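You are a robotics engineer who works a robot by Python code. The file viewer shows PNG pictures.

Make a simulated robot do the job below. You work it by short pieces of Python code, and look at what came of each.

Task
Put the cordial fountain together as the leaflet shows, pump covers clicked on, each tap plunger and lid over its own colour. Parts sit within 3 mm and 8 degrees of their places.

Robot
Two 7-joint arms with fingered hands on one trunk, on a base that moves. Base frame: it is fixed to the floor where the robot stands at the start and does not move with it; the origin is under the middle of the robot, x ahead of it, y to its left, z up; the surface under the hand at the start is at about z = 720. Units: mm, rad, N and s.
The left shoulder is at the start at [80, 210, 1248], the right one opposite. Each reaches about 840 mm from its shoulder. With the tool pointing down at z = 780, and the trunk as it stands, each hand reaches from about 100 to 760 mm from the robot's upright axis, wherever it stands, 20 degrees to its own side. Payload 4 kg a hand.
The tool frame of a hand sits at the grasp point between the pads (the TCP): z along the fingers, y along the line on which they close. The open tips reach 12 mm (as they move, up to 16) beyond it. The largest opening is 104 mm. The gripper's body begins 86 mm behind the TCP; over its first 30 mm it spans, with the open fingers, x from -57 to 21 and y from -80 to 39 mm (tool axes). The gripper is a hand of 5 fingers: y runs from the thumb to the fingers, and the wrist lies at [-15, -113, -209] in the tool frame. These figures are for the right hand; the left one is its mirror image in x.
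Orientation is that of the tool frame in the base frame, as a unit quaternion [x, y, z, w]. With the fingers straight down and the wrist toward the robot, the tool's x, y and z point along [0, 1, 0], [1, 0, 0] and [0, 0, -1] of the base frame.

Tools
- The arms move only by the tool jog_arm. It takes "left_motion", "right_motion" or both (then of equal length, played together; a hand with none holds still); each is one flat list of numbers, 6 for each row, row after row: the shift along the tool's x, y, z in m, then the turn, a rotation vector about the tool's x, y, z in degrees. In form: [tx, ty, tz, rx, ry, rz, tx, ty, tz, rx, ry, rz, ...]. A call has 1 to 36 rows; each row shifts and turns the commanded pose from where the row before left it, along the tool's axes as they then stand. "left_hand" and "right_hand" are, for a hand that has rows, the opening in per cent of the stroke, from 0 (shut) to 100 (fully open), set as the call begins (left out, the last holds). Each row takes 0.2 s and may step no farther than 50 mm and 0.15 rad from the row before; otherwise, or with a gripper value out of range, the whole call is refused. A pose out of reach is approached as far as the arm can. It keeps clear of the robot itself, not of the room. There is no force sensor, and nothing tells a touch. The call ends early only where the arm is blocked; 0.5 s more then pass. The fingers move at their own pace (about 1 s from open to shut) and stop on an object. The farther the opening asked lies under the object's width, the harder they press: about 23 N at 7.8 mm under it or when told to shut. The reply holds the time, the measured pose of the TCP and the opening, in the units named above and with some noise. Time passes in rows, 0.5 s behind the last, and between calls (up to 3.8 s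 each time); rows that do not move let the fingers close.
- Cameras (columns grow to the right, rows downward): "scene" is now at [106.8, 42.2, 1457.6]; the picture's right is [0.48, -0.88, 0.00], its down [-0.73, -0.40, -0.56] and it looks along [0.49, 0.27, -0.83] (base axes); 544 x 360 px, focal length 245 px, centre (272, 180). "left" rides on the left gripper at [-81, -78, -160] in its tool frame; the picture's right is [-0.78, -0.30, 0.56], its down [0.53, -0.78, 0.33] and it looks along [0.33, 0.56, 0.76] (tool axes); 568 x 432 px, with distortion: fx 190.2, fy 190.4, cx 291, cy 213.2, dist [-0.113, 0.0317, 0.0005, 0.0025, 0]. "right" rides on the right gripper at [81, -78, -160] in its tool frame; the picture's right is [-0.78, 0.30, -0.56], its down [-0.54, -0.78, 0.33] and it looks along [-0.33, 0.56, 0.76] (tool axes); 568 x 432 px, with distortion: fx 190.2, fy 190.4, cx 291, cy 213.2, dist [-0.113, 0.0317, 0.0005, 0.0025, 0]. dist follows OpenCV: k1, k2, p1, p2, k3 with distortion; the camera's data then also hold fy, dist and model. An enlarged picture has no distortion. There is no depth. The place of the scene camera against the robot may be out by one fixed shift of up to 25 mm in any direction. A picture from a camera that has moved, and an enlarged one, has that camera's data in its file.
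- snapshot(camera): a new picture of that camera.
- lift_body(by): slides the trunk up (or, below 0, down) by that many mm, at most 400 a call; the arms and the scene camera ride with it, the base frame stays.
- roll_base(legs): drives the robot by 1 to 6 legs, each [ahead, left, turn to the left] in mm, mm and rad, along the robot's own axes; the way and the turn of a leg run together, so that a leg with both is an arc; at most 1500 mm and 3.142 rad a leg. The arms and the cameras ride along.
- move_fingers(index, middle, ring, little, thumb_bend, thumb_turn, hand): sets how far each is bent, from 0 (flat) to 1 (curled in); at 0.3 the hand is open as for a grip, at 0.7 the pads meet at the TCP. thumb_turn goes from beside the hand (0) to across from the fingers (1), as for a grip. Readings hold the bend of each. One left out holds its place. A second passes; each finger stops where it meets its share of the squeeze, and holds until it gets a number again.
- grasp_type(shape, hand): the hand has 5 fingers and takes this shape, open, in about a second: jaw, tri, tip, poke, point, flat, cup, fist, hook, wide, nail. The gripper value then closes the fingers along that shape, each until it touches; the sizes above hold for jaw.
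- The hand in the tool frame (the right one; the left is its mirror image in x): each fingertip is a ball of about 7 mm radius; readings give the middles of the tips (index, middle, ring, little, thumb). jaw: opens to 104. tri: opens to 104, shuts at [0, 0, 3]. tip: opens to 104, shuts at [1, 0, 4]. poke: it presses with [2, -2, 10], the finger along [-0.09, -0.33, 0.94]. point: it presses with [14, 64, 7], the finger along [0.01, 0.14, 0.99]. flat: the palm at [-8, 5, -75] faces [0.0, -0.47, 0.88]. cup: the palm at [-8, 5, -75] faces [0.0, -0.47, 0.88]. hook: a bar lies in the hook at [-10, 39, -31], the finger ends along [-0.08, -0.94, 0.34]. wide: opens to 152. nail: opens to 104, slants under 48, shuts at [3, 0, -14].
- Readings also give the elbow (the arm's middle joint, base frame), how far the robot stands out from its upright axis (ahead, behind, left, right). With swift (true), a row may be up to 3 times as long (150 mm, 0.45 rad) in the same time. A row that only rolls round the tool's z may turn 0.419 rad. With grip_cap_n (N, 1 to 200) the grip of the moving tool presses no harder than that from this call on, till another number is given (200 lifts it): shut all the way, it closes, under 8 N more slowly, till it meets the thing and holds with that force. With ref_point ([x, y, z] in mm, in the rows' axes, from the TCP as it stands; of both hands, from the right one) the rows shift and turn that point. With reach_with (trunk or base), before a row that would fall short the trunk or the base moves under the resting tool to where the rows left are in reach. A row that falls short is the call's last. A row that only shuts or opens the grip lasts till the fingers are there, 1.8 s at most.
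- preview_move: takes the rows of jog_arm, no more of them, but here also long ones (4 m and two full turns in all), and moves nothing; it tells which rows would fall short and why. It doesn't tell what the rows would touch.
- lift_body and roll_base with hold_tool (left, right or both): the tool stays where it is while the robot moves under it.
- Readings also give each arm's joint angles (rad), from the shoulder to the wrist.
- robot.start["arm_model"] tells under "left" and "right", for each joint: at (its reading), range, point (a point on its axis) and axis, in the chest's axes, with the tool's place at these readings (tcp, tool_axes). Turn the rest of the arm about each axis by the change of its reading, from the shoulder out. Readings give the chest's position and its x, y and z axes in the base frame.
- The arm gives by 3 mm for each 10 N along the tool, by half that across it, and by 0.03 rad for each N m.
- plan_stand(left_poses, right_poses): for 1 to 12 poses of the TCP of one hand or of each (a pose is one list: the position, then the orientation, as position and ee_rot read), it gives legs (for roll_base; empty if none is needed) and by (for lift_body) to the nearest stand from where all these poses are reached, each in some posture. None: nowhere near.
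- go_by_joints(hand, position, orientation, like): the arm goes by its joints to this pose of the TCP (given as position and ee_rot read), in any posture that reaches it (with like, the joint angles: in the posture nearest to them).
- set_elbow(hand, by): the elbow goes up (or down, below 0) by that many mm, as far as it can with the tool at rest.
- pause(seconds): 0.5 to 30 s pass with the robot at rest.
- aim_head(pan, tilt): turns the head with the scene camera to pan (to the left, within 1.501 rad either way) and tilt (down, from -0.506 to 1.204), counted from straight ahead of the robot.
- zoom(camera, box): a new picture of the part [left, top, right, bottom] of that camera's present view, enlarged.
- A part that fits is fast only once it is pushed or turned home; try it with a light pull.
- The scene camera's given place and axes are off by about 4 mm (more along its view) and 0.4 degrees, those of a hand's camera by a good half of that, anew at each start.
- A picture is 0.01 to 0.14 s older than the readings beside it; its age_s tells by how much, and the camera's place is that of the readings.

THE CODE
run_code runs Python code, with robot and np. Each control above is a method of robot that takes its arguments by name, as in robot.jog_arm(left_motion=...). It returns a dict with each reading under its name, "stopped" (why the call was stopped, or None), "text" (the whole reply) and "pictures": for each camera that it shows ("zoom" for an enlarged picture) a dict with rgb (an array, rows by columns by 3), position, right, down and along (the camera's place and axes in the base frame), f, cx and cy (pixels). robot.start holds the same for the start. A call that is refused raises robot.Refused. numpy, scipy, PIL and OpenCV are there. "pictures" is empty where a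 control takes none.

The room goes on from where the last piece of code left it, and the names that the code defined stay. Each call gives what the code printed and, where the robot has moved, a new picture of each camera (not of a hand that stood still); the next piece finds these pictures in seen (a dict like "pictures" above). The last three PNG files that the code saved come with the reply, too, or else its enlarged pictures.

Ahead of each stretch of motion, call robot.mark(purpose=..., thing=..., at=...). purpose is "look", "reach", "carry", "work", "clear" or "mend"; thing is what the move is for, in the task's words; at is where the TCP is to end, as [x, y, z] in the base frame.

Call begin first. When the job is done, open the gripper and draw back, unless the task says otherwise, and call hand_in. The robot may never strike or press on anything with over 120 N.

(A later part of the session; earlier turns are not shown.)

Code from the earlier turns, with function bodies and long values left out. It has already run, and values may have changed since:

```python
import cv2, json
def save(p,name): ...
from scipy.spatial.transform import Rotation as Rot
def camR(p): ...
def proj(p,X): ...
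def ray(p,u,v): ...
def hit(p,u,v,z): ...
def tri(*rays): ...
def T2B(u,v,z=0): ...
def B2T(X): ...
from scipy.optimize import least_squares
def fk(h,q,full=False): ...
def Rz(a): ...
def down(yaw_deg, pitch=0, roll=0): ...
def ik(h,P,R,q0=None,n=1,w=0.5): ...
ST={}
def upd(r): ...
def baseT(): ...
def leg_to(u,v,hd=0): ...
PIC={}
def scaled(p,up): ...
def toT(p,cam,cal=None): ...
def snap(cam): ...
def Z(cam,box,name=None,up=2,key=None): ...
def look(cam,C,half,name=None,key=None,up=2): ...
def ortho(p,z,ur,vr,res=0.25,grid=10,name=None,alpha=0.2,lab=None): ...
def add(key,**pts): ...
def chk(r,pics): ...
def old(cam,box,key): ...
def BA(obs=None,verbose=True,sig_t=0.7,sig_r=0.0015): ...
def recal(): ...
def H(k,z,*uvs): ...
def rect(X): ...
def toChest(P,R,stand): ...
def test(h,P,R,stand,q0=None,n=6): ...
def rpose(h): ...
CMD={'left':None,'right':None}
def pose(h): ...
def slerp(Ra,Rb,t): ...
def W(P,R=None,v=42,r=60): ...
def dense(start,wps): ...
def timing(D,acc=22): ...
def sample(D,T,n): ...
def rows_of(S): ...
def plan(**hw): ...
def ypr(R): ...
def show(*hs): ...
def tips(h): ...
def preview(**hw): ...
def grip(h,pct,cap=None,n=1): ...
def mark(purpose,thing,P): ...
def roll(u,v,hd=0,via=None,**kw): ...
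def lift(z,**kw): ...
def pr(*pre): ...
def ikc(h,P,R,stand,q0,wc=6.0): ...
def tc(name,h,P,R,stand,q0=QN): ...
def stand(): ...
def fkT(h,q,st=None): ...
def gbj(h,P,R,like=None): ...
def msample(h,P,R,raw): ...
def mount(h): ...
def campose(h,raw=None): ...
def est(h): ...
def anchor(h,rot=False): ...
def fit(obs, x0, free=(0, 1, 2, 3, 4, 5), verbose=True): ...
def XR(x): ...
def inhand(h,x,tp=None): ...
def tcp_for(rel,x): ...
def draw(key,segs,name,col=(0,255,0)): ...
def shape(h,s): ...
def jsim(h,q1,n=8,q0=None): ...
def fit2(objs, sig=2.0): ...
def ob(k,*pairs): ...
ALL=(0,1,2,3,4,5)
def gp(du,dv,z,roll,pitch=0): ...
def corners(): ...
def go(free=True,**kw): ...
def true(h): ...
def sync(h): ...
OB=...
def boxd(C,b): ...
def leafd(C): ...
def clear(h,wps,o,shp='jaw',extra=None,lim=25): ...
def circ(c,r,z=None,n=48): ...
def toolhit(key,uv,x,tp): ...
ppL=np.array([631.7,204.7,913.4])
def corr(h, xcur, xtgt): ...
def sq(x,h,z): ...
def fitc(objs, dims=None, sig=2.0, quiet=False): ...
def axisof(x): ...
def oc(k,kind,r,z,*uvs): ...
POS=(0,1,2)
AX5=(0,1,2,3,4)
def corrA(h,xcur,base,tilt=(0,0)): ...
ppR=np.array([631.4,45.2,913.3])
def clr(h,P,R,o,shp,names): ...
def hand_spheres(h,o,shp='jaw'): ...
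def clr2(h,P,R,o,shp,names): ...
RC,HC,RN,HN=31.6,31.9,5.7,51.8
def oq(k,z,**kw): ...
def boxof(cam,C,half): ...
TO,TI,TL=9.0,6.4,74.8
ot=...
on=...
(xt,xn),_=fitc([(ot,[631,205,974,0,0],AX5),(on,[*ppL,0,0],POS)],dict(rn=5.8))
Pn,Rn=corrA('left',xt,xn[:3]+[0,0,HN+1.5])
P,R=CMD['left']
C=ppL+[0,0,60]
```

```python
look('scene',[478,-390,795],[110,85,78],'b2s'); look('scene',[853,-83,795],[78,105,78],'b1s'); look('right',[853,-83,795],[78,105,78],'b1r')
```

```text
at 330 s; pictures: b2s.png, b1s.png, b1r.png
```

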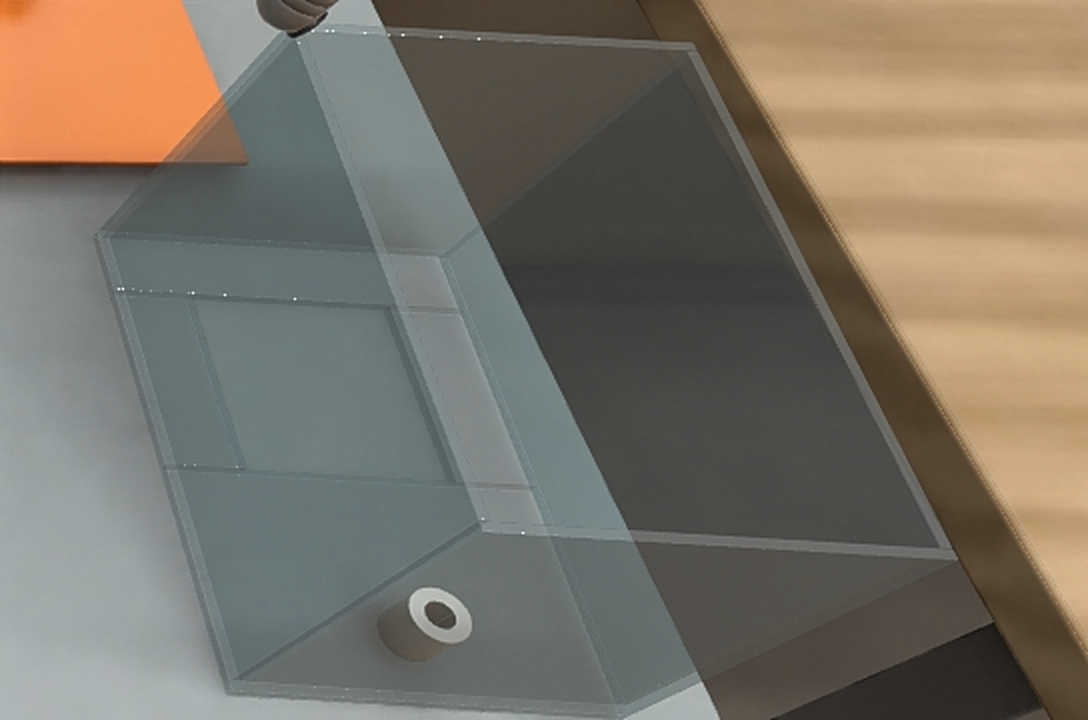

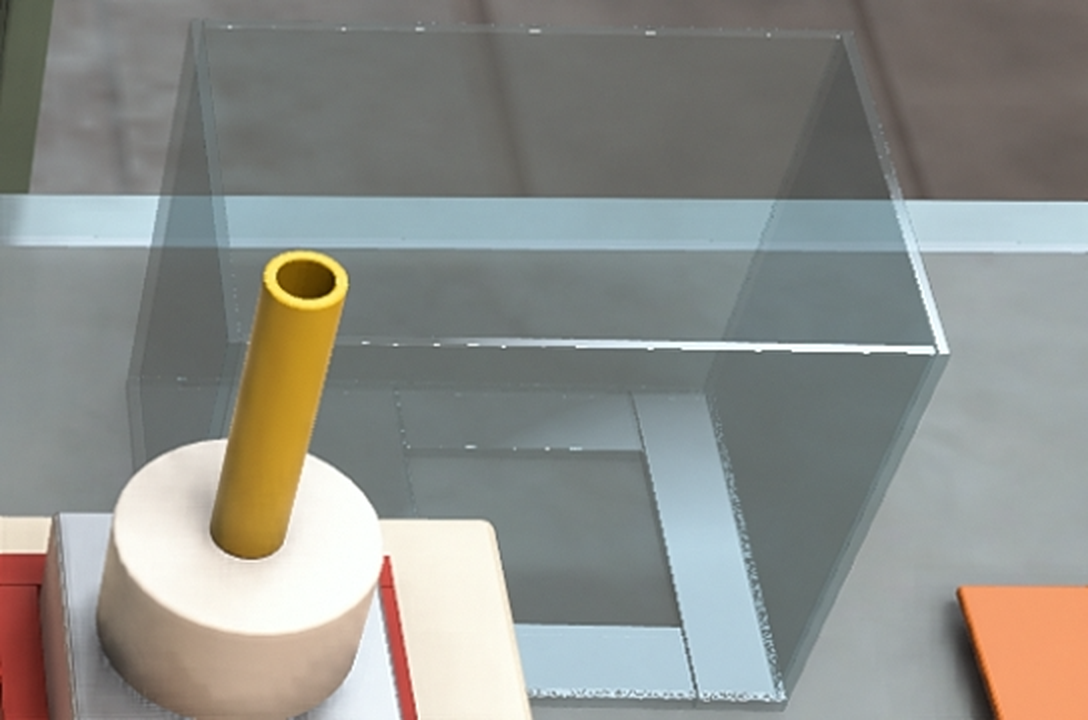

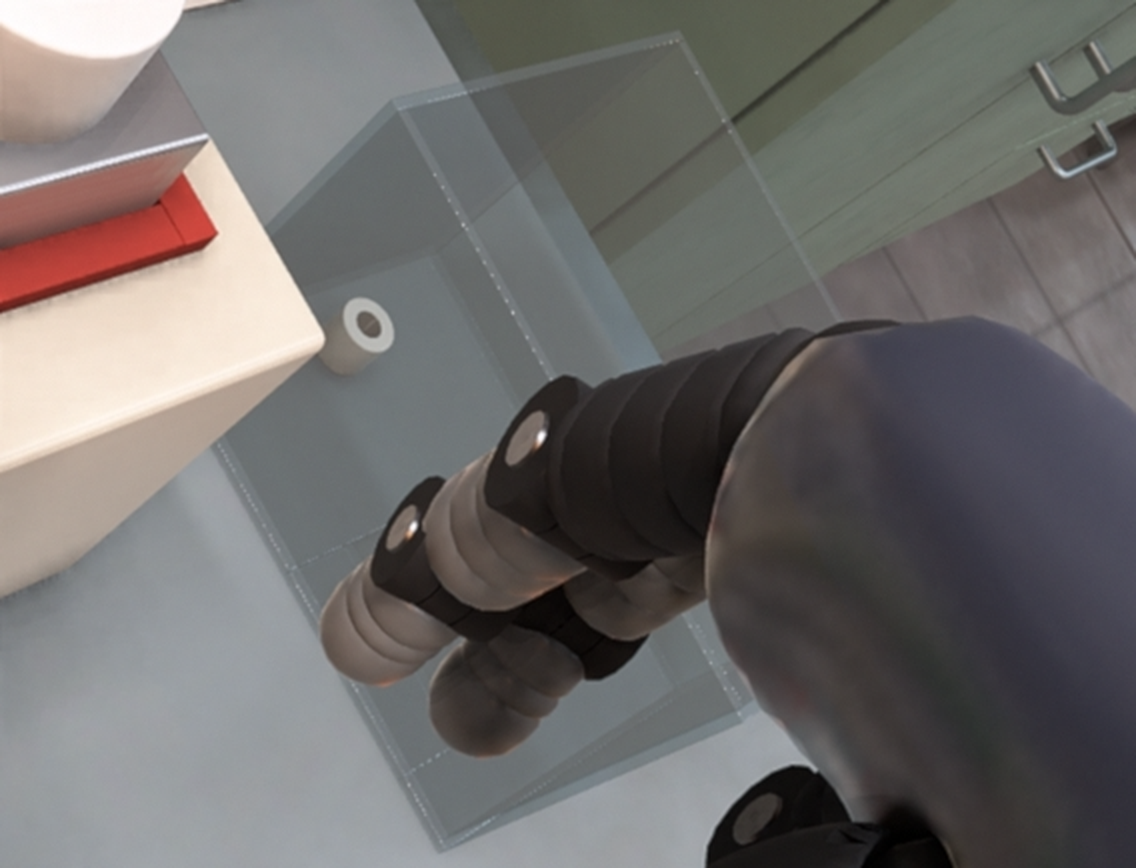

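```python
def profile(p,h,x=0,yr=(-100,70),zr=(-130,20),res=0.17,name='prof',tp=None):
    P,R=tp or est(h)
    ys=np.arange(yr[0],yr[1],res); zs=np.arange(zr[0],zr[1],res); Y,Zz=np.meshgrid(ys,zs)
    X=np.stack([np.full_like(Y,x),Y,Zz],-1).reshape(-1,3)@R.T+P
    uv=proj(p,X).reshape(Y.shape+(2,)).astype(np.float32)
    im=cv2.remap(np.ascontiguousarray(p['rgb']),uv[...,0]-0.5,uv[...,1]-0.5,cv2.INTER_CUBIC); ov=im.copy()
    for y in range(yr[0],yr[1],10): c=int((y-yr[0])/res); cv2.line(ov,(c,0),(c,im.shape[0]),(0,255,255),1)
    for z in range(zr[0],zr[1],10): c=int((z-zr[0])/res); cv2.line(ov,(0,c),(im.shape[1],c),(0,255,255),1)
    im=cv2.addWeighted(im,0.8,ov,0.2,0)
    for y in range(yr[0],yr[1],10): cv2.putText(im,str(y),(int((y-yr[0])/res)-10,12),0,0.4,(255,255,0),1)
    for z in range(zr[0],zr[1],10): cv2.putText(im,str(z),(2,int((z-zr[0])/res)+4),0,0.4,(255,255,0),1)
    save(im,name+'.png'); print('view from (tool)',R.T@(np.array(p['position'])-P))
P,R=est('left')
p=look('right',P+R@[0,-15,-55],[75,75,80],key='tmp'); profile(p,'left',name='prof_r')
p=look('scene',P+R@[0,-15,-55],[75,75,80],key='tmp'); profile(p,'left',name='prof_s')
print({k:v for k,v in ST.items() if 'finger' in k or 'bend' in k})
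```

```text
view from (tool) [-406.2  -20.6 -222.3]
view from (tool) [-298.1 -411.7 -474. ]
{'left_bend': [0.68, 0.69, 1.0, 1.0, 0.64, 1.0], 'left_fingertips': [[-8.3, 9.8, 2.4], [9.5, 9.0, 2.9], [24.8, -3.4, -65.8], [37.0, -5.5, -70.8], [1.1, -13.1, 2.4]], 'right_bend': [0.39, 0.39, 0.95, 0.96, 0.4, 0.99], 'right_fingertips': [[8.5, 47.7, 4.2], [-8.1, 46.9, 3.8], [-24.9, -6.6, -56.2], [-36.0, -8.0, -62.1], [0.3, -46.6, 3.5]]}
at 330 s; pictures: prof_r.png, prof_s.png
```

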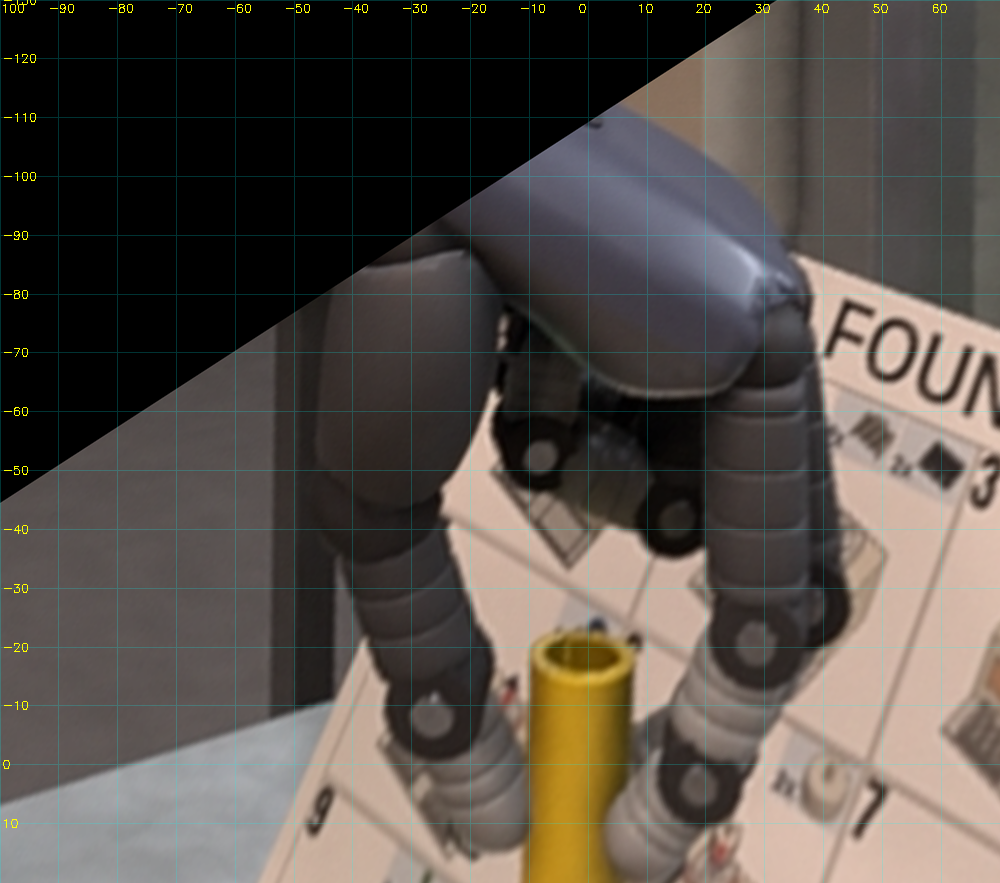

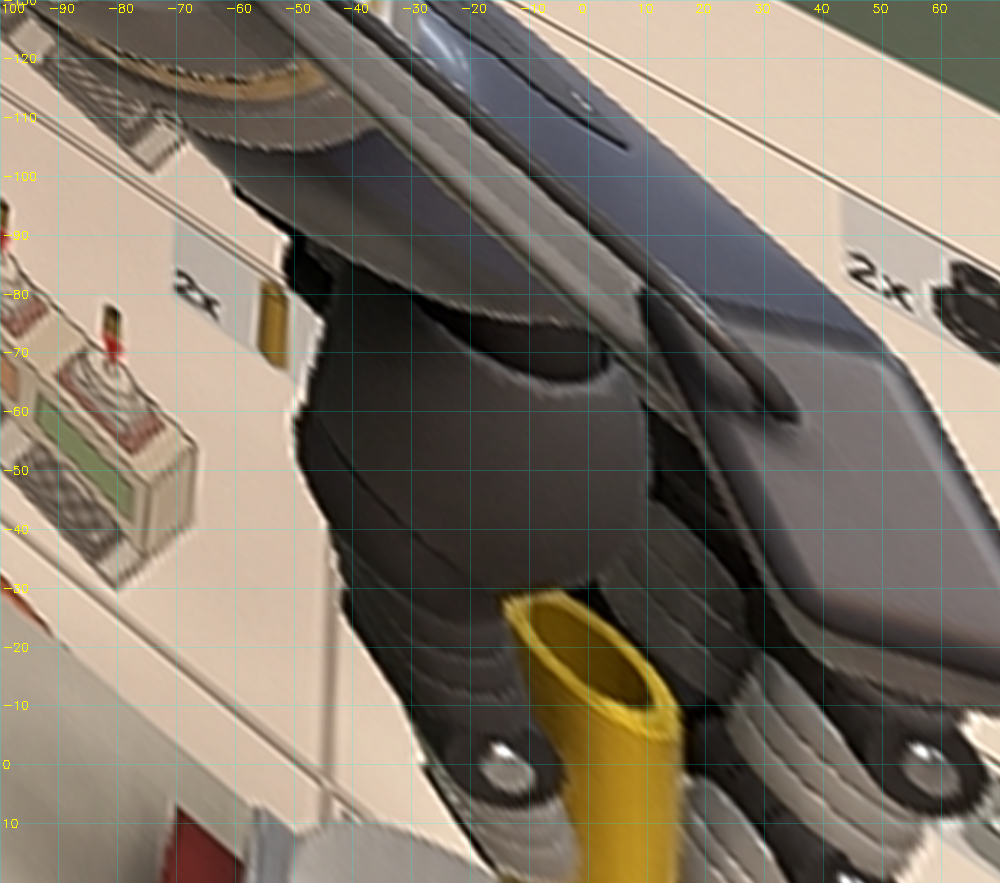

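```python
DB=dict(LF=135.,LR=69.,WW=72.,HB=150.,HH=40.5,FT=4.,XS=-113.,ZS=23.)
def bpt(n,D):
    if n=='seat': return np.array([D['XS'],0,D['ZS']])
    y=1 if n[2]=='L' else -1
    if n[0]=='h': return np.array([D['HH']*(1 if n[1]=='B' else -1),y*D['HH'],D['FT']])
    if n[0]=='g': return np.array([D['HH']*(1 if n[1]=='B' else -1),y*D['HH'],0])
    return np.array([D['LR'] if n[1]=='B' else -D['LF'],y*D['WW'],D['HB'] if n[0]=='t' else 0])
def bo(k,**kw): return [(k,n,np.array(uv,float)) for n,uv in kw.items()]
def fitb(objs,dims=(),sig=2.0):
    keys=list(dict.fromkeys(k for o in objs for k,m,uv in o[0]))
    def un(y):
        xs=[];i=0
        for o in objs:
            x=np.array(o[1],float); x[list(o[2])]=y[i:i+len(o[2])]; i+=len(o[2]); xs.append(x)
        D=dict(DB); D.update(zip(dims,y[i:i+len(dims)])); i+=len(dims)
        return xs,D,y[i:].reshape(-1,3)
    def f(y):
        xs,D,sh=un(y); out=[]
        for o,x in zip(objs,xs):
            p,R=XR(x)
            for k,m,uv in o[0]: out.append((proj(PIC[k],R@(bpt(m,D) if isinstance(m,str) else np.array(m,float))+p-sh[keys.index(k)])[0]-uv)/2)
        return np.concatenate(out+[sh.ravel()/sig])
    y0=np.concatenate([np.array(o[1],float)[list(o[2])] for o in objs]+[[DB[d] for d in dims],np.zeros(3*len(keys))])
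    o=least_squares(f,y0); xs,D,sh=un(o.x)
    for x in xs: print('fit',x)
    res=np.linalg.norm(o.fun[:-3*len(keys)].reshape(-1,2),axis=1)*2
    print({d:round(D[d],1) for d in dims}); print('res',[(k,m if isinstance(m,str) else '.',int(round(r))) for (k,m,uv),r in zip([e for ob_ in objs for e in ob_[0]],res)],'shifts',dict(zip(keys,sh.round(1).tolist())))
    return xs,D
def bsegs(x,D=None):
    D=D or DB; p,R=XR(x); S=[]
    for t in 'bth': S.append([bpt(t+c,D) for c in('FL','FR','BR','BL','FL')])
    for c in('FL','FR','BR','BL'): S.append([bpt('b'+c,D),bpt('t'+c,D)])
    S.append([bpt('seat',D)+[9*np.cos(a),9*np.sin(a),0] for a in np.linspace(0,6.3,30)])
    return [np.array(s)@R.T+p for s in S]
print(ALL)
```

```text
(0, 1, 2, 3, 4, 5)
at 330 s; pictures: none, as the robot has not moved
```

```python
o2=bo('b2s',bBL=(95,236),bFL=(227,694),bFR=(622,717),tBR=(693,45),tFR=(958,562),tFL=(481,532),hBL=(193,296),hBR=(391,306),hFL=(243,467),hFR=(455,482),seat=(441,615))
# B1: +x (rear) points to -v, its left (+y) is the far side
o1=bo('b1s',tFL=(191,19),tBL=(852,33),tBR=(950,354),bBR=(786,708),bFL=(127,381),hBL=(643,450),hBR=(682,628),hFL=(407,446))+bo('b1r',tFR=(391,100),tFL=(680,31),bBR=(438,852),seat=(368,324),bBL=(757,711))
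(xB2,xB1),D=fitb([(o2,[512,-390,720,-4,0,0],(0,1,2,3)),(o1,[853,-115,720,-90,0,0],(0,1,2,3))],dims=('LF','LR','WW','HB','HH','XS','ZS'))
draw('b2s',bsegs(xB2,D),'d1'); draw('b1s',bsegs(xB1,D),'d2'); draw('b1r',bsegs(xB1,D),'d3')
```

```text
fit [ 504.2 -386.2  725.1   -3.7    0.     0. ]
fit [ 843.4 -116.1  732.4  -91.4    0.     0. ]
{'LF': np.float64(133.3), 'LR': np.float64(70.6), 'WW': np.float64(73.8), 'HB': np.float64(143.6), 'HH': np.float64(40.3), 'XS': np.float64(-107.9), 'ZS': np.float64(19.6)}
res [('b2s', 'bBL', 5), ('b2s', 'bFL', 2), ('b2s', 'bFR', 8), ('b2s', 'tBR', 3), ('b2s', 'tFR', 2), ('b2s', 'tFL', 7), ('b2s', 'hBL', 3), ('b2s', 'hBR', 2), ('b2s', 'hFL', 8), ('b2s', 'hFR', 4), ('b2s', 'seat', 6), ('b1s', 'tFL', 4), ('b1s', 'tBL', 1), ('b1s', 'tBR', 11), ('b1s', 'bBR', 4), ('b1s', 'bFL', 3), ('b1s', 'hBL', 3), ('b1s', 'hBR', 6), ('b1s', 'hFL', 4), ('b1r', 'tFR', 8), ('b1r', 'tFL', 17), ('b1r', 'bBR', 21), ('b1r', 'seat', 7), ('b1r', 'bBL', 58)] shifts {'b2s': [-0.0, -0.0, -0.0], 'b1s': [-1.7, -4.2, 4.0], 'b1r': [1.7, 4.2, -4.0]}
at 330 s; pictures: d1.png, d2.png, d3.png
```

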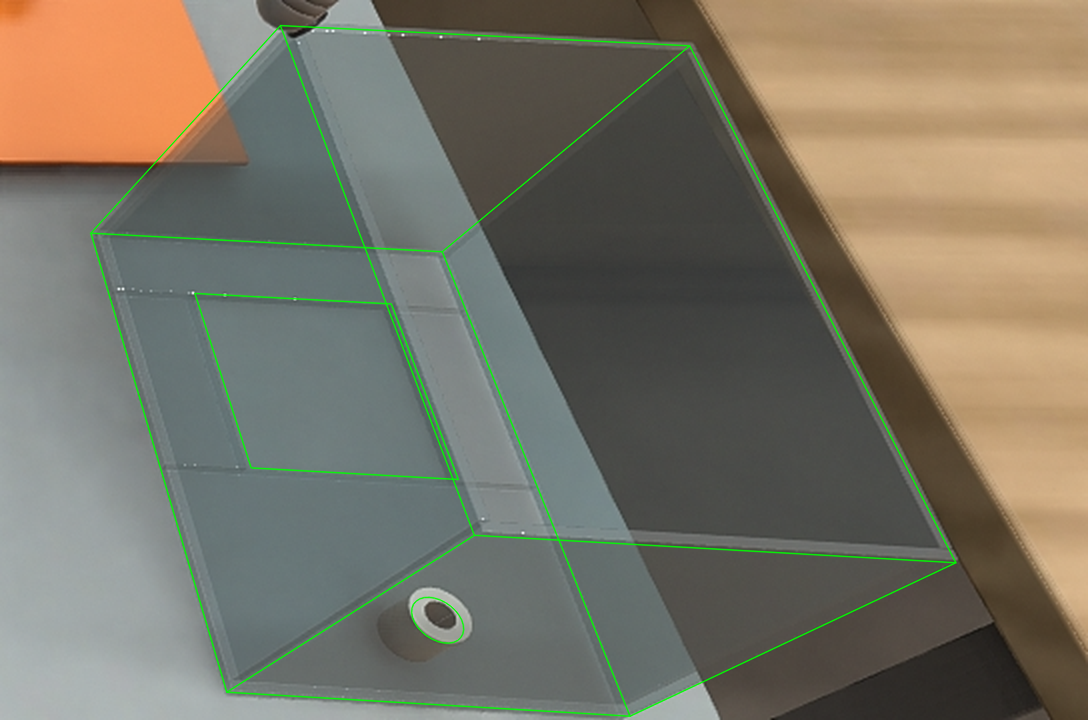

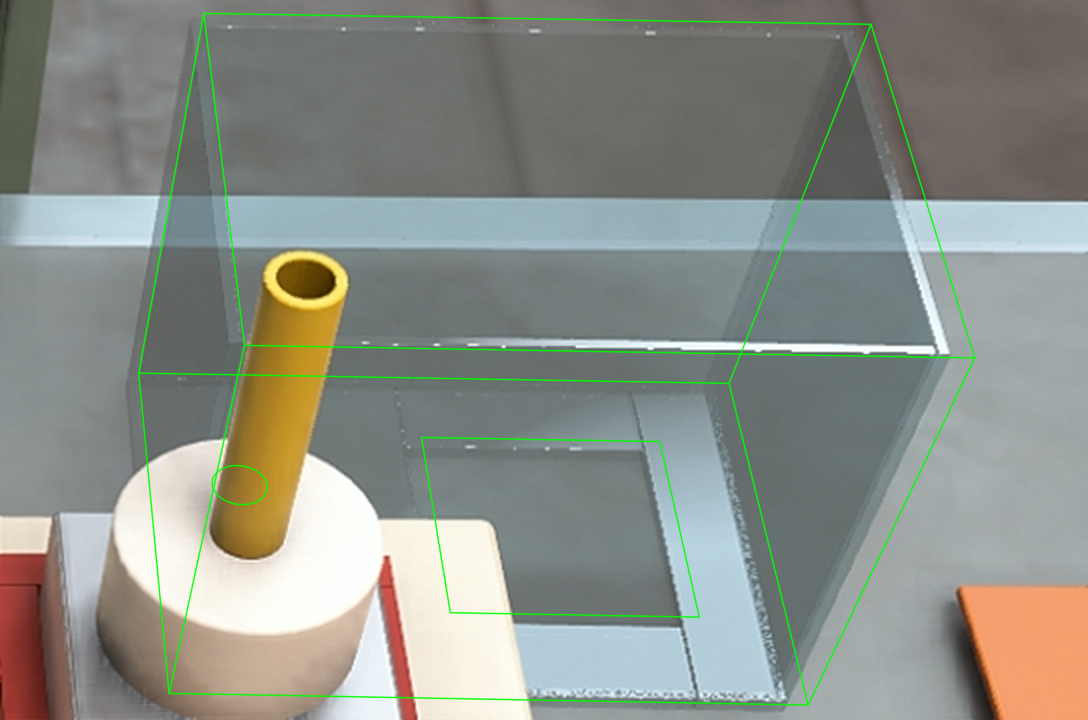

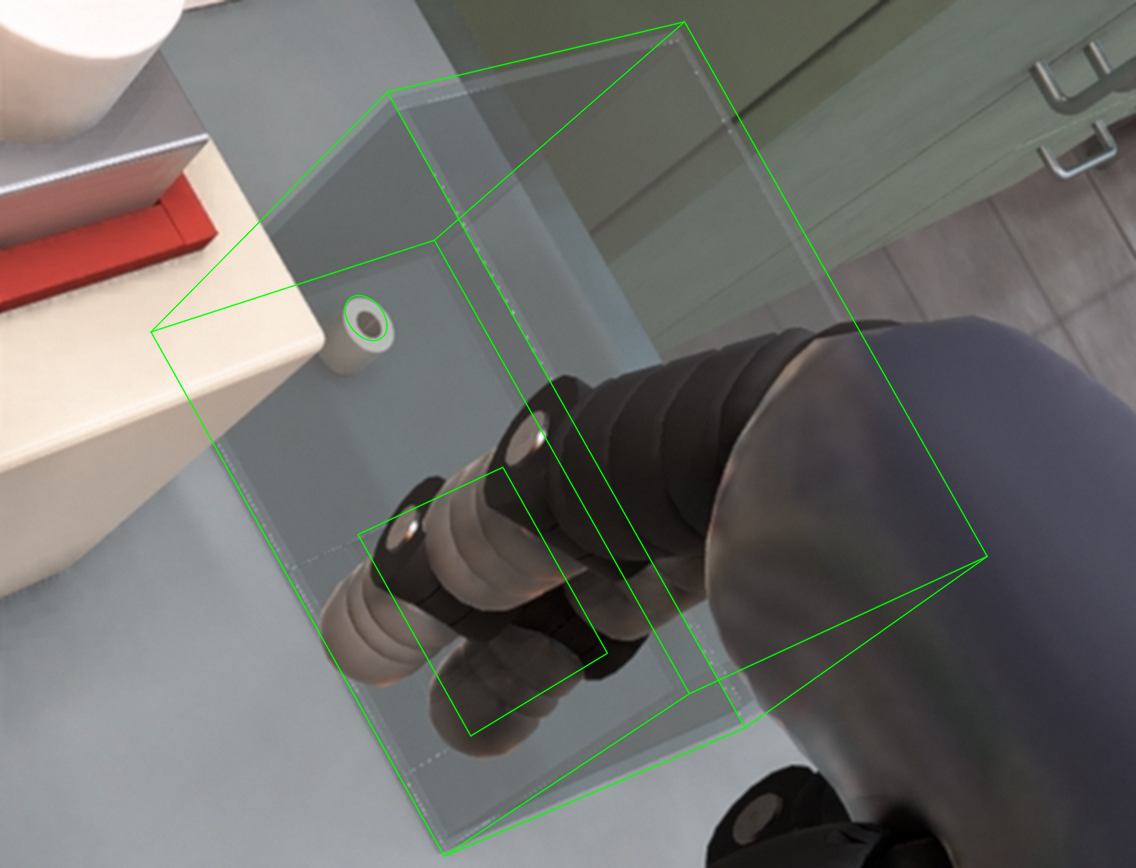

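```python
o1=bo('b1s',tFL=(191,19),tBL=(852,33),tBR=(950,354),bBR=(786,708),bFL=(127,381),hBL=(643,450),hBR=(682,628),hFL=(407,446))+bo('b1r',tFR=(391,100),tFL=(680,31),bBR=(438,852),seat=(368,324),tBR=(740,722))
(xB2,xB1),D=fitb([(o2,[512,-390,719.5,-4,0,0],(0,1,3)),(o1,[853,-115,719.5,-90,0,0],(0,1,3))],dims=('LF','LR','WW','HB','HH','XS','ZS'))
draw('b2s',bsegs(xB2,D),'d1'); draw('b1s',bsegs(xB1,D),'d2'); draw('b1r',bsegs(xB1,D),'d3')
print(robot.start['text'][:1500])
```

```text
fit [ 506.5 -389.3  719.5   -4.     0.     0. ]
fit [ 852.1 -115.9  719.5  -91.6    0.     0. ]
{'LF': np.float64(134.6), 'LR': np.float64(69.9), 'WW': np.float64(72.8), 'HB': np.float64(148.3), 'HH': np.float64(40.7), 'XS': np.float64(-108.0), 'ZS': np.float64(24.0)}
res [('b2s', 'bBL', 1), ('b2s', 'bFL', 1), ('b2s', 'bFR', 2), ('b2s', 'tBR', 1), ('b2s', 'tFR', 2), ('b2s', 'tFL', 0), ('b2s', 'hBL', 2), ('b2s', 'hBR', 1), ('b2s', 'hFL', 5), ('b2s', 'hFR', 1), ('b2s', 'seat', 1), ('b1s', 'tFL', 1), ('b1s', 'tBL', 2), ('b1s', 'tBR', 2), ('b1s', 'bBR', 2), ('b1s', 'bFL', 3), ('b1s', 'hBL', 1), ('b1s', 'hBR', 3), ('b1s', 'hFL', 1), ('b1r', 'tFR', 1), ('b1r', 'tFL', 1), ('b1r', 'bBR', 0), ('b1r', 'seat', 1), ('b1r', 'tBR', 0)] shifts {'b2s': [0.0, -0.0, -0.1], 'b1s': [-0.5, -0.5, 0.0], 'b1r': [0.5, 0.5, 0.3]}
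time: 0.0
left_position: [303.4, 365.6, 1144.9]
left_ee_rot: [0.708, 0.707, -0.001, 0.0]
left_opening: 103.8
left_shape: jaw
left_bend: [0.3, 0.3, 0.3, 0.3, 0.3, 0.97]
left_fingertips: [[-6.6, 58.2, 3.5], [11.8, 59.4, 3.3], [28.4, 59.9, -0.1], [43.3, 57.1, -18.4], [-0.7, -58.5, 1.4]]
left_joint angles: [-1.456, -1.157, 2.466, 2.231, 1.499, -1.908, 0.274]
left_elbow: [36.1, 475.0, 1113.1]
right_position: [565.3, 7.8, 1111.4]
right_ee_rot: [0.707, 0.707, 0.0, -0.001]
right_opening: 103.3
right_shape: jaw
right_bend: [0.3, 0.3, 0.3, 0.3, 0.3, 0.97]
right_fingertips: [[6.1, 57.8, 4.1], [-11.2, 59.1, 4.3], [-28.1, 59.5, -0.1], [-42.3, 57.4, -18.8], [-0.1, -59.0, 1.3]]
right_joint angles: [-0.089, 1.147, -0.646, 1.428, 0.262, -1.862, 0.723]
right_elbow: [345.8, -197.0, 1108.9]
trunk travel left (down, up): [-623.0, 217.0]
robot x, y, heading: [-1.3, -2.0, -0.003]
stands out: [641.0, 270.0, 540.0, 279.0]
chest position: [0.5, 0.7, 1251.1]
chest axes: [[1.0, 0.0, -0.001], [0.0, 1.0, -0.0006], [0.001, 0.0006, 1.0]]
head pan, tilt: [0.501, 0.976]
at 330 s; pictures: d1.png, d2.png, d3.png
```

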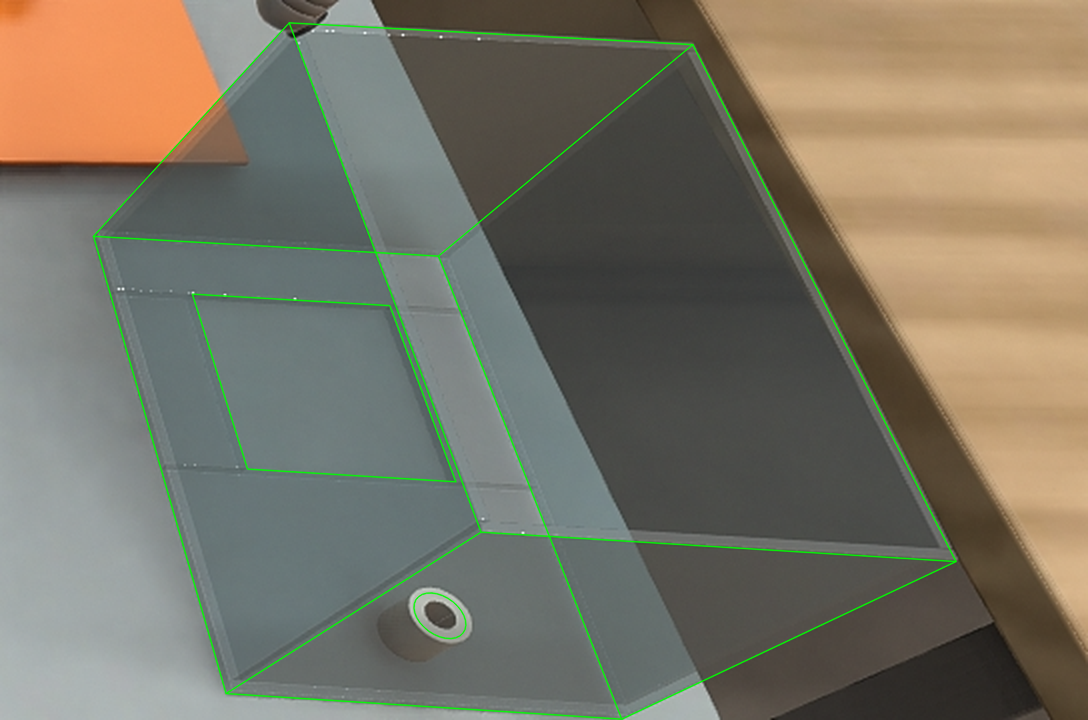

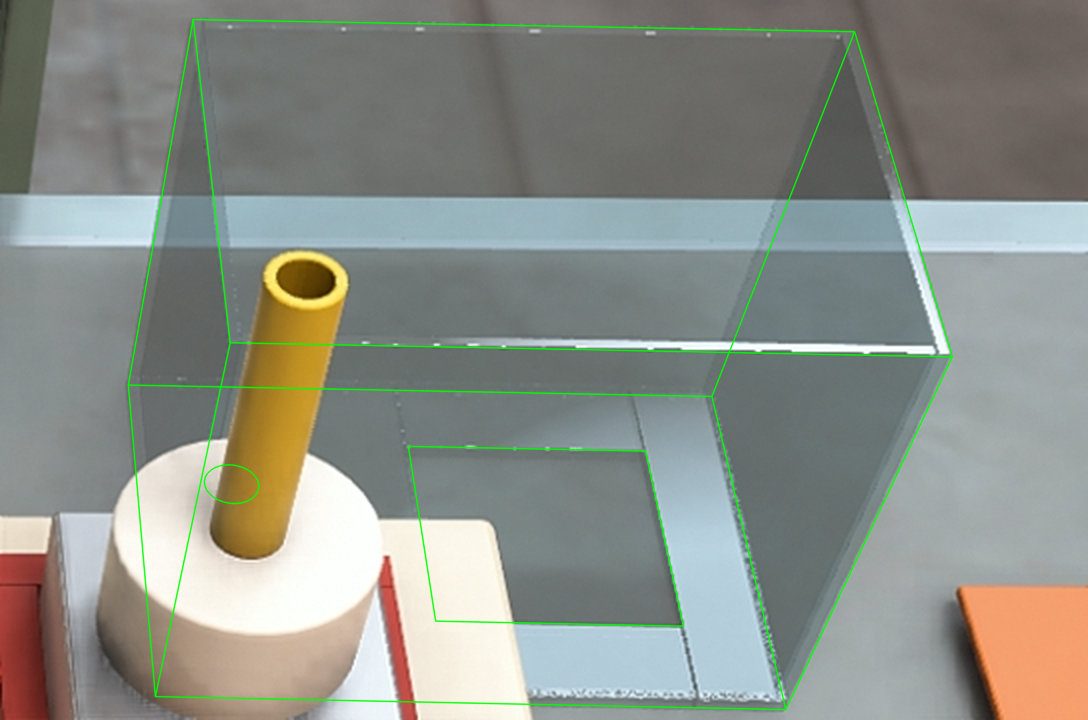

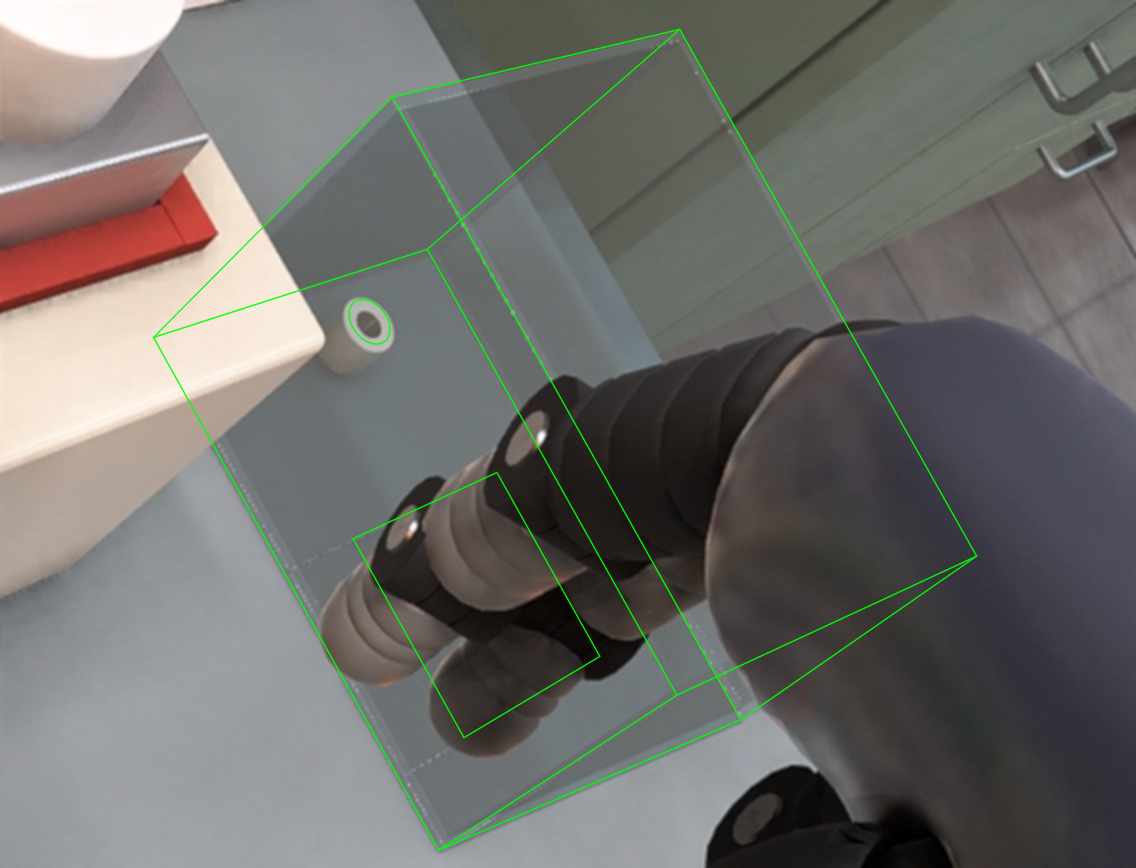

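```python
DB.update({k:float(v) for k,v in D.items()})
OB['tuL']=[[622,196,945],[641,214,1021]]
xR=np.array([ppR[0],ppR[1],887,-0.55,0,0]); xL=np.array([ppL[0],ppL[1],887,-0.55,0,0])
def bgrip(x,Pb,yaw,pitch):
    p,r=XR(x); return p+r@np.array(Pb,float), r@down(yaw,pitch)
def cylclear(h,P,R,o,shp):
    C,r=hand_spheres(h,o,shp); X=C@R.T+P; out={}
    for n,(c,rad,z0,z1) in dict(coverR=(ppR,31.6,913,945.5),tubeR=(ppR,9,945,1020.5),coverL=(ppL,31.6,913,945.5),tubeL=(ppL,9,945,1020.5)).items():
        dr=np.maximum(np.linalg.norm(X[:,:2]-c[:2],axis=1)-rad,0); dz=np.maximum(np.maximum(z0-X[:,2],X[:,2]-z1),0); d=np.hypot(dr,dz)-r
        out[n]=(int(d.min()),C[d.argmin()].round().astype(int).tolist())
    return out
for xg in(-35,-20,-10,0):
    P,R=bgrip(xB1,[xg,-71.3,88],90,-14); print(xg,P.round(),clr2('right',P,R,30,'jaw',['body','platR']),cylclear('right',P,R,30,'jaw')['coverR'])
for st in [(100,100,0,1251),(150,100,0,1251),(200,150,0,1251),(100,200,0,1300),(150,200,0,1251)]:
    print('stand',st)
    P,R=bgrip(xB1,[-15,-71.3,88],90,-14); q=tc(' F pick','right',P,R,st); q=tc(' F up','right',P+[0,0,315],R,st,q)
    P,R=bgrip(xR,[-15,-71.3,88],90,-14); q=tc(' F over','right',P+[0,0,148],R,st,q); q=tc(' F place','right',P,R,st,q)
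```

```text
-35 [782. -79. 808.] {'body': (14, [0, -52, -90]), 'platR': (13, [86, -86, -171])} (-11, [86, -86, -171])
-20 [781. -94. 808.] {'body': (29, [0, -52, -90]), 'platR': (14, [86, -86, -171])} (0, [86, -86, -171])
-10 [ 781. -104.  808.] {'body': (39, [0, -52, -90]), 'platR': (18, [86, -86, -171])} (8, [86, -86, -171])
0 [ 781. -114.  808.] {'body': (47, [86, -86, -171]), 'platR': (23, [86, -86, -171])} (17, [86, -86, -171])
stand (100, 100, 0, 1251)
 F pick err 0.0 [0.12, 0.56, -0.24, 0.95, -0.01, -0.61, 0.17] margin 0.91 elbow [ 320. -133.  985.]
 F up err 0.1 [-0.56, 1.29, 1.0, 1.35, -0.67, -1.26, -0.53] margin 0.75 elbow [ 412.   55. 1157.]
 F over err 0.2 [-0.43, 1.94, 1.91, 1.27, -1.35, -1.96, -2.22] margin 0.04 elbow [ 423.   22. 1364.]
 F place err 0.2 [-0.4, 1.61, 2.01, 1.23, -1.16, -1.83, -2.39] margin 0.18 elbow [ 448.   21. 1270.]
stand (150, 100, 0, 1251)
 F pick err 0.0 [0.13, 0.38, -0.2, 1.2, -0.03, -0.68, 0.13] margin 1.16 elbow [ 321. -127.  964.]
 F up err 0.0 [-0.71, 1.33, 1.13, 1.58, -0.74, -1.3, -0.68] margin 0.71 elbow [ 437.   91. 1169.]
 F over err 0.2 [-0.53, 2.0, 1.88, 1.51, -1.44, -1.99, -2.35] margin 0.02 elbow [ 452.   42. 1381.]
 F place err 0.2 [-0.46, 1.68, 2.06, 1.46, -1.24, -1.84, -2.55] margin 0.17 elbow [ 487.   38. 1291.]
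stand (200, 150, 0, 1251)
 F pick err 0.0 [0.33, 0.22, -0.23, 1.39, 0.14, -0.72, -0.11] margin 1.18 elbow [323. -80. 953.]
 F up err 0.0 [0.97, 1.38, -1.22, 1.77, 0.84, -1.28, 0.75] margin 0.73 elbow [ 429. -313. 1186.]
 F over err 0.1 [1.09, 1.32, -1.14, 1.66, 2.1, -1.52, -0.94] margin 0.49 elbow [ 397. -324. 1166.]
 F place err 0.1 [1.18, 1.04, -1.42, 1.62, 1.87, -1.39, -1.22] margin 0.62 elbow [ 359. -306. 1095.]
stand (100, 200, 0, 1300)
 F pick err 0.0 [0.3, 0.62, -0.19, 0.69, 0.39, -0.43, -0.34] margin 0.65 elbow [ 330.  -61. 1043.]
 F up err 0.1 [0.69, 1.1, -0.84, 1.31, 0.61, -1.18, 0.26] margin 0.83 elbow [ 371. -188. 1149.]
 F over err 0.1 [0.9, 1.33, -1.18, 1.14, 2.06, -1.6, -1.29] margin 0.41 elbow [ 345. -248. 1220.]
 F place err 0.1 [0.88, 1.07, -1.26, 1.01, 1.87, -1.5, -1.55] margin 0.51 elbow [ 331. -222. 1148.]
stand (150, 200, 0, 1251)
 F pick err 0.0 [0.41, 0.43, -0.25, 1.14, 0.29, -0.68, -0.25] margin 1.10 elbow [325. -57. 968.]
 F up err 0.0 [0.92, 1.32, -1.11, 1.52, 0.86, -1.21, 0.49] margin 0.80 elbow [ 390. -251. 1167.]
 F over err 0.1 [1.03, 1.38, -1.15, 1.37, 2.14, -1.62, -1.13] margin 0.39 elbow [ 364. -272. 1185.]
 F place err 0.1 [1.08, 1.12, -1.34, 1.33, 1.95, -1.49, -1.38] margin 0.52 elbow [ 339. -256. 1114.]
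at 330 s; pictures: none, as the robot has not moved
```

```python
def bgrip(x,Pb,yaw,pitch,lean=0):
    p,r=XR(x); return p+r@np.array(Pb,float), r@down(yaw)@Rot.from_euler('YX',[lean,pitch],degrees=True).as_matrix()
for lean in(0,6,10,-6):
  for xg in(-35,-25,-15):
    P,R=bgrip(xB1,[xg,-71.3,93],90,-17.5,lean); c=clr2('right',P,R,40,'jaw',['body','platR']); print(lean,xg,P.round(),c,cylclear('right',P,R,40,'jaw')['coverR'],(P+R@[81,-78,-160]).round(),(P+R@[-15,-113,-209]).round())
look('scene',est('right')[0]+est('right')[1]@[60,-78,-160],[70,70,70],'rc'); look('left',est('right')[0]+est('right')[1]@[30,-60,-110],[120,120,140],'rc2')
```

```text
0 -35 [782. -79. 812.] {'body': (14, [0, -52, -90]), 'platR': (10, [86, -86, -171])} (-16, [86, -86, -171]) [662.   5. 942.] [611. -89. 978.]
0 -25 [782. -89. 812.] {'body': (24, [0, -52, -90]), 'platR': (10, [86, -86, -171])} (-8, [86, -86, -171]) [661.  -5. 942.] [611. -99. 978.]
0 -15 [781. -99. 812.] {'body': (33, [0, -52, -90]), 'platR': (13, [86, -86, -171])} (0, [86, -86, -171]) [661. -15. 942.] [ 610. -109.  978.]
6 -35 [782. -79. 812.] {'body': (21, [0, -52, -90]), 'platR': (19, [86, -86, -171])} (-1, [86, -86, -171]) [661.  -9. 949.] [ 610. -106.  975.]
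6 -25 [782. -89. 812.] {'body': (31, [0, -52, -90]), 'platR': (22, [86, -86, -171])} (7, [86, -86, -171]) [661. -19. 949.] [ 610. -116.  975.]
6 -15 [781. -99. 812.] {'body': (41, [0, -52, -90]), 'platR': (27, [86, -86, -171])} (16, [86, -86, -171]) [661. -29. 949.] [ 610. -126.  975.]
10 -35 [782. -79. 812.] {'body': (26, [0, -52, -90]), 'platR': (27, [86, -86, -171])} (9, [86, -86, -171]) [661. -18. 954.] [ 610. -118.  973.]
10 -25 [782. -89. 812.] {'body': (36, [0, -52, -90]), 'platR': (31, [86, -86, -171])} (17, [86, -86, -171]) [661. -28. 954.] [ 610. -128.  973.]
10 -15 [781. -99. 812.] {'body': (46, [0, -52, -90]), 'platR': (37, [86, -86, -171])} (26, [86, -86, -171]) [660. -38. 954.] [ 610. -138.  973.]
-6 -35 [782. -79. 812.] {'body': (6, [0, -52, -90]), 'platR': (0, [86, -86, -171])} (-26, [86, -86, -171]) [662.  18. 932.] [611. -72. 979.]
-6 -25 [782. -89. 812.] {'body': (16, [0, -52, -90]), 'platR': (0, [86, -86, -171])} (-21, [86, -86, -171]) [662.   8. 932.] [611. -82. 979.]
-6 -15 [781. -99. 812.] {'body': (26, [0, -52, -90]), 'platR': (0, [86, -86, -171])} (-12, [86, -86, -171]) [661.  -2. 932.] [611. -92. 979.]
Traceback (most recent call last):
  File "code226", line 6, in <module>
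    look('scene',est('right')[0]+est('right')[1]@[60,-78,-160],[70,70,70],'rc'); look('left',est('right')[0]+est('right')[1]@[30,-60,-110],[120,120,140],'rc2')
                                                                                 ~~~~^^^^^^^^^^^^^^^^^^^^^^^^^^^^^^^^^^^^^^^^^^^^^^^^^^^^^^^^^^^^^^^^^^^^^^^^^^
  File "code13", line 21, in look
    return Z(cam,[l,t,r_,b],name,up,key)
  File "code13", line 12, in Z
    p=toT(scaled(robot.zoom(camera=cam,box=[float(b) for b in box])['pictures']['zoom'],up),cam)
                 ~~~~~~~~~~^^^^^^^^^^^^^^^^^^^^^^^^^^^^^^^^^^^^^^^^
Refused: -28.42260102816718 is not a number from 0 to 432
at 330 s; pictures: rc.png
```

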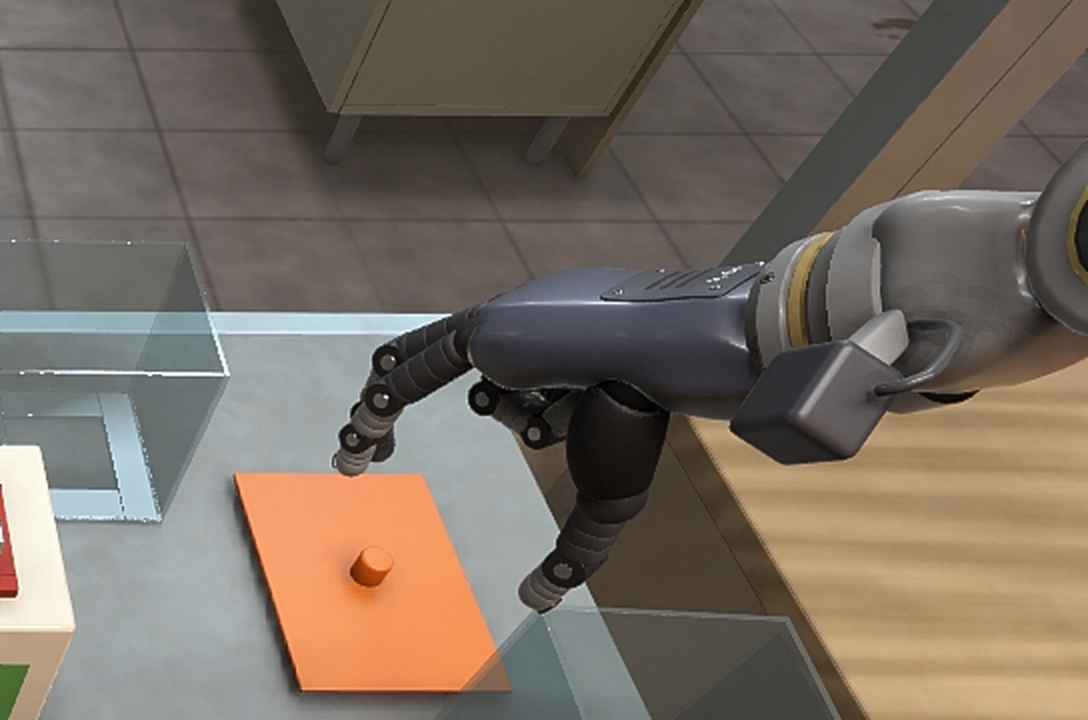

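```python
GB=[-24,-71.3,93]
Pg,Rg=bgrip(xB1,GB,90,-17.5,8); print(Pg,ypr(Rg))
P,R=CMD['left']; Rv=down(-55); du=np.array([115,0,0])
wl=[W(P+[0,0,52],R,v=20),W([540,290,1055],slerp(R,Rv,0.5)),W(np.array([560,350,1015])-du,Rv)]
wr=[W(Pg+[0,0,125]-du,Rg,v=25)]
clear('left',wl,33,'tri'); clear('right',wr,80,'tri')
mark('clear','second yellow tube on the orange pump cover',P+[0,0,52])
go(left=[W(P+[0,0,3],R,v=3),W(P+[0,0,3],R),wl[0]],lg=32,pre=1,grip_cap_n=200,free=False)
mark('reach','clear bowl at the back',Pg)
go(left=wl[1:],right=wr,rg=42)
roll(118,197,0); sync('left'); sync('right'); show()
look('right',Pg+[40,0,20],[90,110,70],'r0')
```

```text
[781.5 -90.  812.5] [ -4.1 -17.3   8.4]
  near pinL 20 at [634.0, 204.0, 997.0] part [9.0, 24.0, 4.0]
  near tuL 1 at [634.0, 204.0, 1018.0] part [-0.0, -24.0, 2.0]
4 rows: every row is in reach
left P [ 635.   204.8 1048.7] ypr [-35.   -0.8   1.5] open 34.4 | read-cmd [1.1 0.5 0.1] [-0.1  0.1  0. ] elbow [ 364.  513. 1212.] q [0.31, 1.44, -1.36, 1.18, 1.18, -1.08, 0.27]
t 331.9 chest z 1253.7 stopped None
   cam-cmd left [-0.3  1.4  0.3]
10 rows: every row is in reach
left P [ 445.5  351.5 1015.5] ypr [-54.7  -0.1  -0.1] open 34.4 | read-cmd [0.5 1.5 0.5] [-0.1 -0.   0.3] elbow [ 197.  670. 1147.] q [1.1, 1.24, -1.43, 1.92, 1.42, -1.17, -0.19]
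right P [666.4 -88.9 935.7] ypr [ -4.2 -17.    8.6] open 43.2 | read-cmd [-0.1  1.  -1.8] [ 0.3  0.3 -0. ] elbow [ 207. -209. 1064.] q [0.92, 0.92, -1.26, 1.3, 0.64, -0.7, 0.44]
t 335.1 chest z 1250.2 stopped None
   cam-cmd left [0.1 0.9 1.2]
   cam-cmd right [-0.2 -0.6 -2.5]
base [119.4 197.9   0. ] None
left P [ 558.2  356.6 1015.7] ypr [-54.3  -0.2  -0.1] open 34.4 | read-cmd [-1.   1.4 -0.6] [ 0.   0.1 -0.1] elbow [ 308.  673. 1150.] q [1.1, 1.24, -1.43, 1.92, 1.42, -1.17, -0.19]
right P [785.1 -81.1 936.2] ypr [ -3.7 -17.1   8.6] open 43.2 | read-cmd [ 0.   0.6 -0.5] [ 0.   0.  -0.1] elbow [ 330. -208. 1060.] q [0.92, 0.92, -1.26, 1.3, 0.65, -0.7, 0.44]
t 337.0 chest z 1250.1 stopped None
at 337 s; pictures: scene, right, left, r0.png
```

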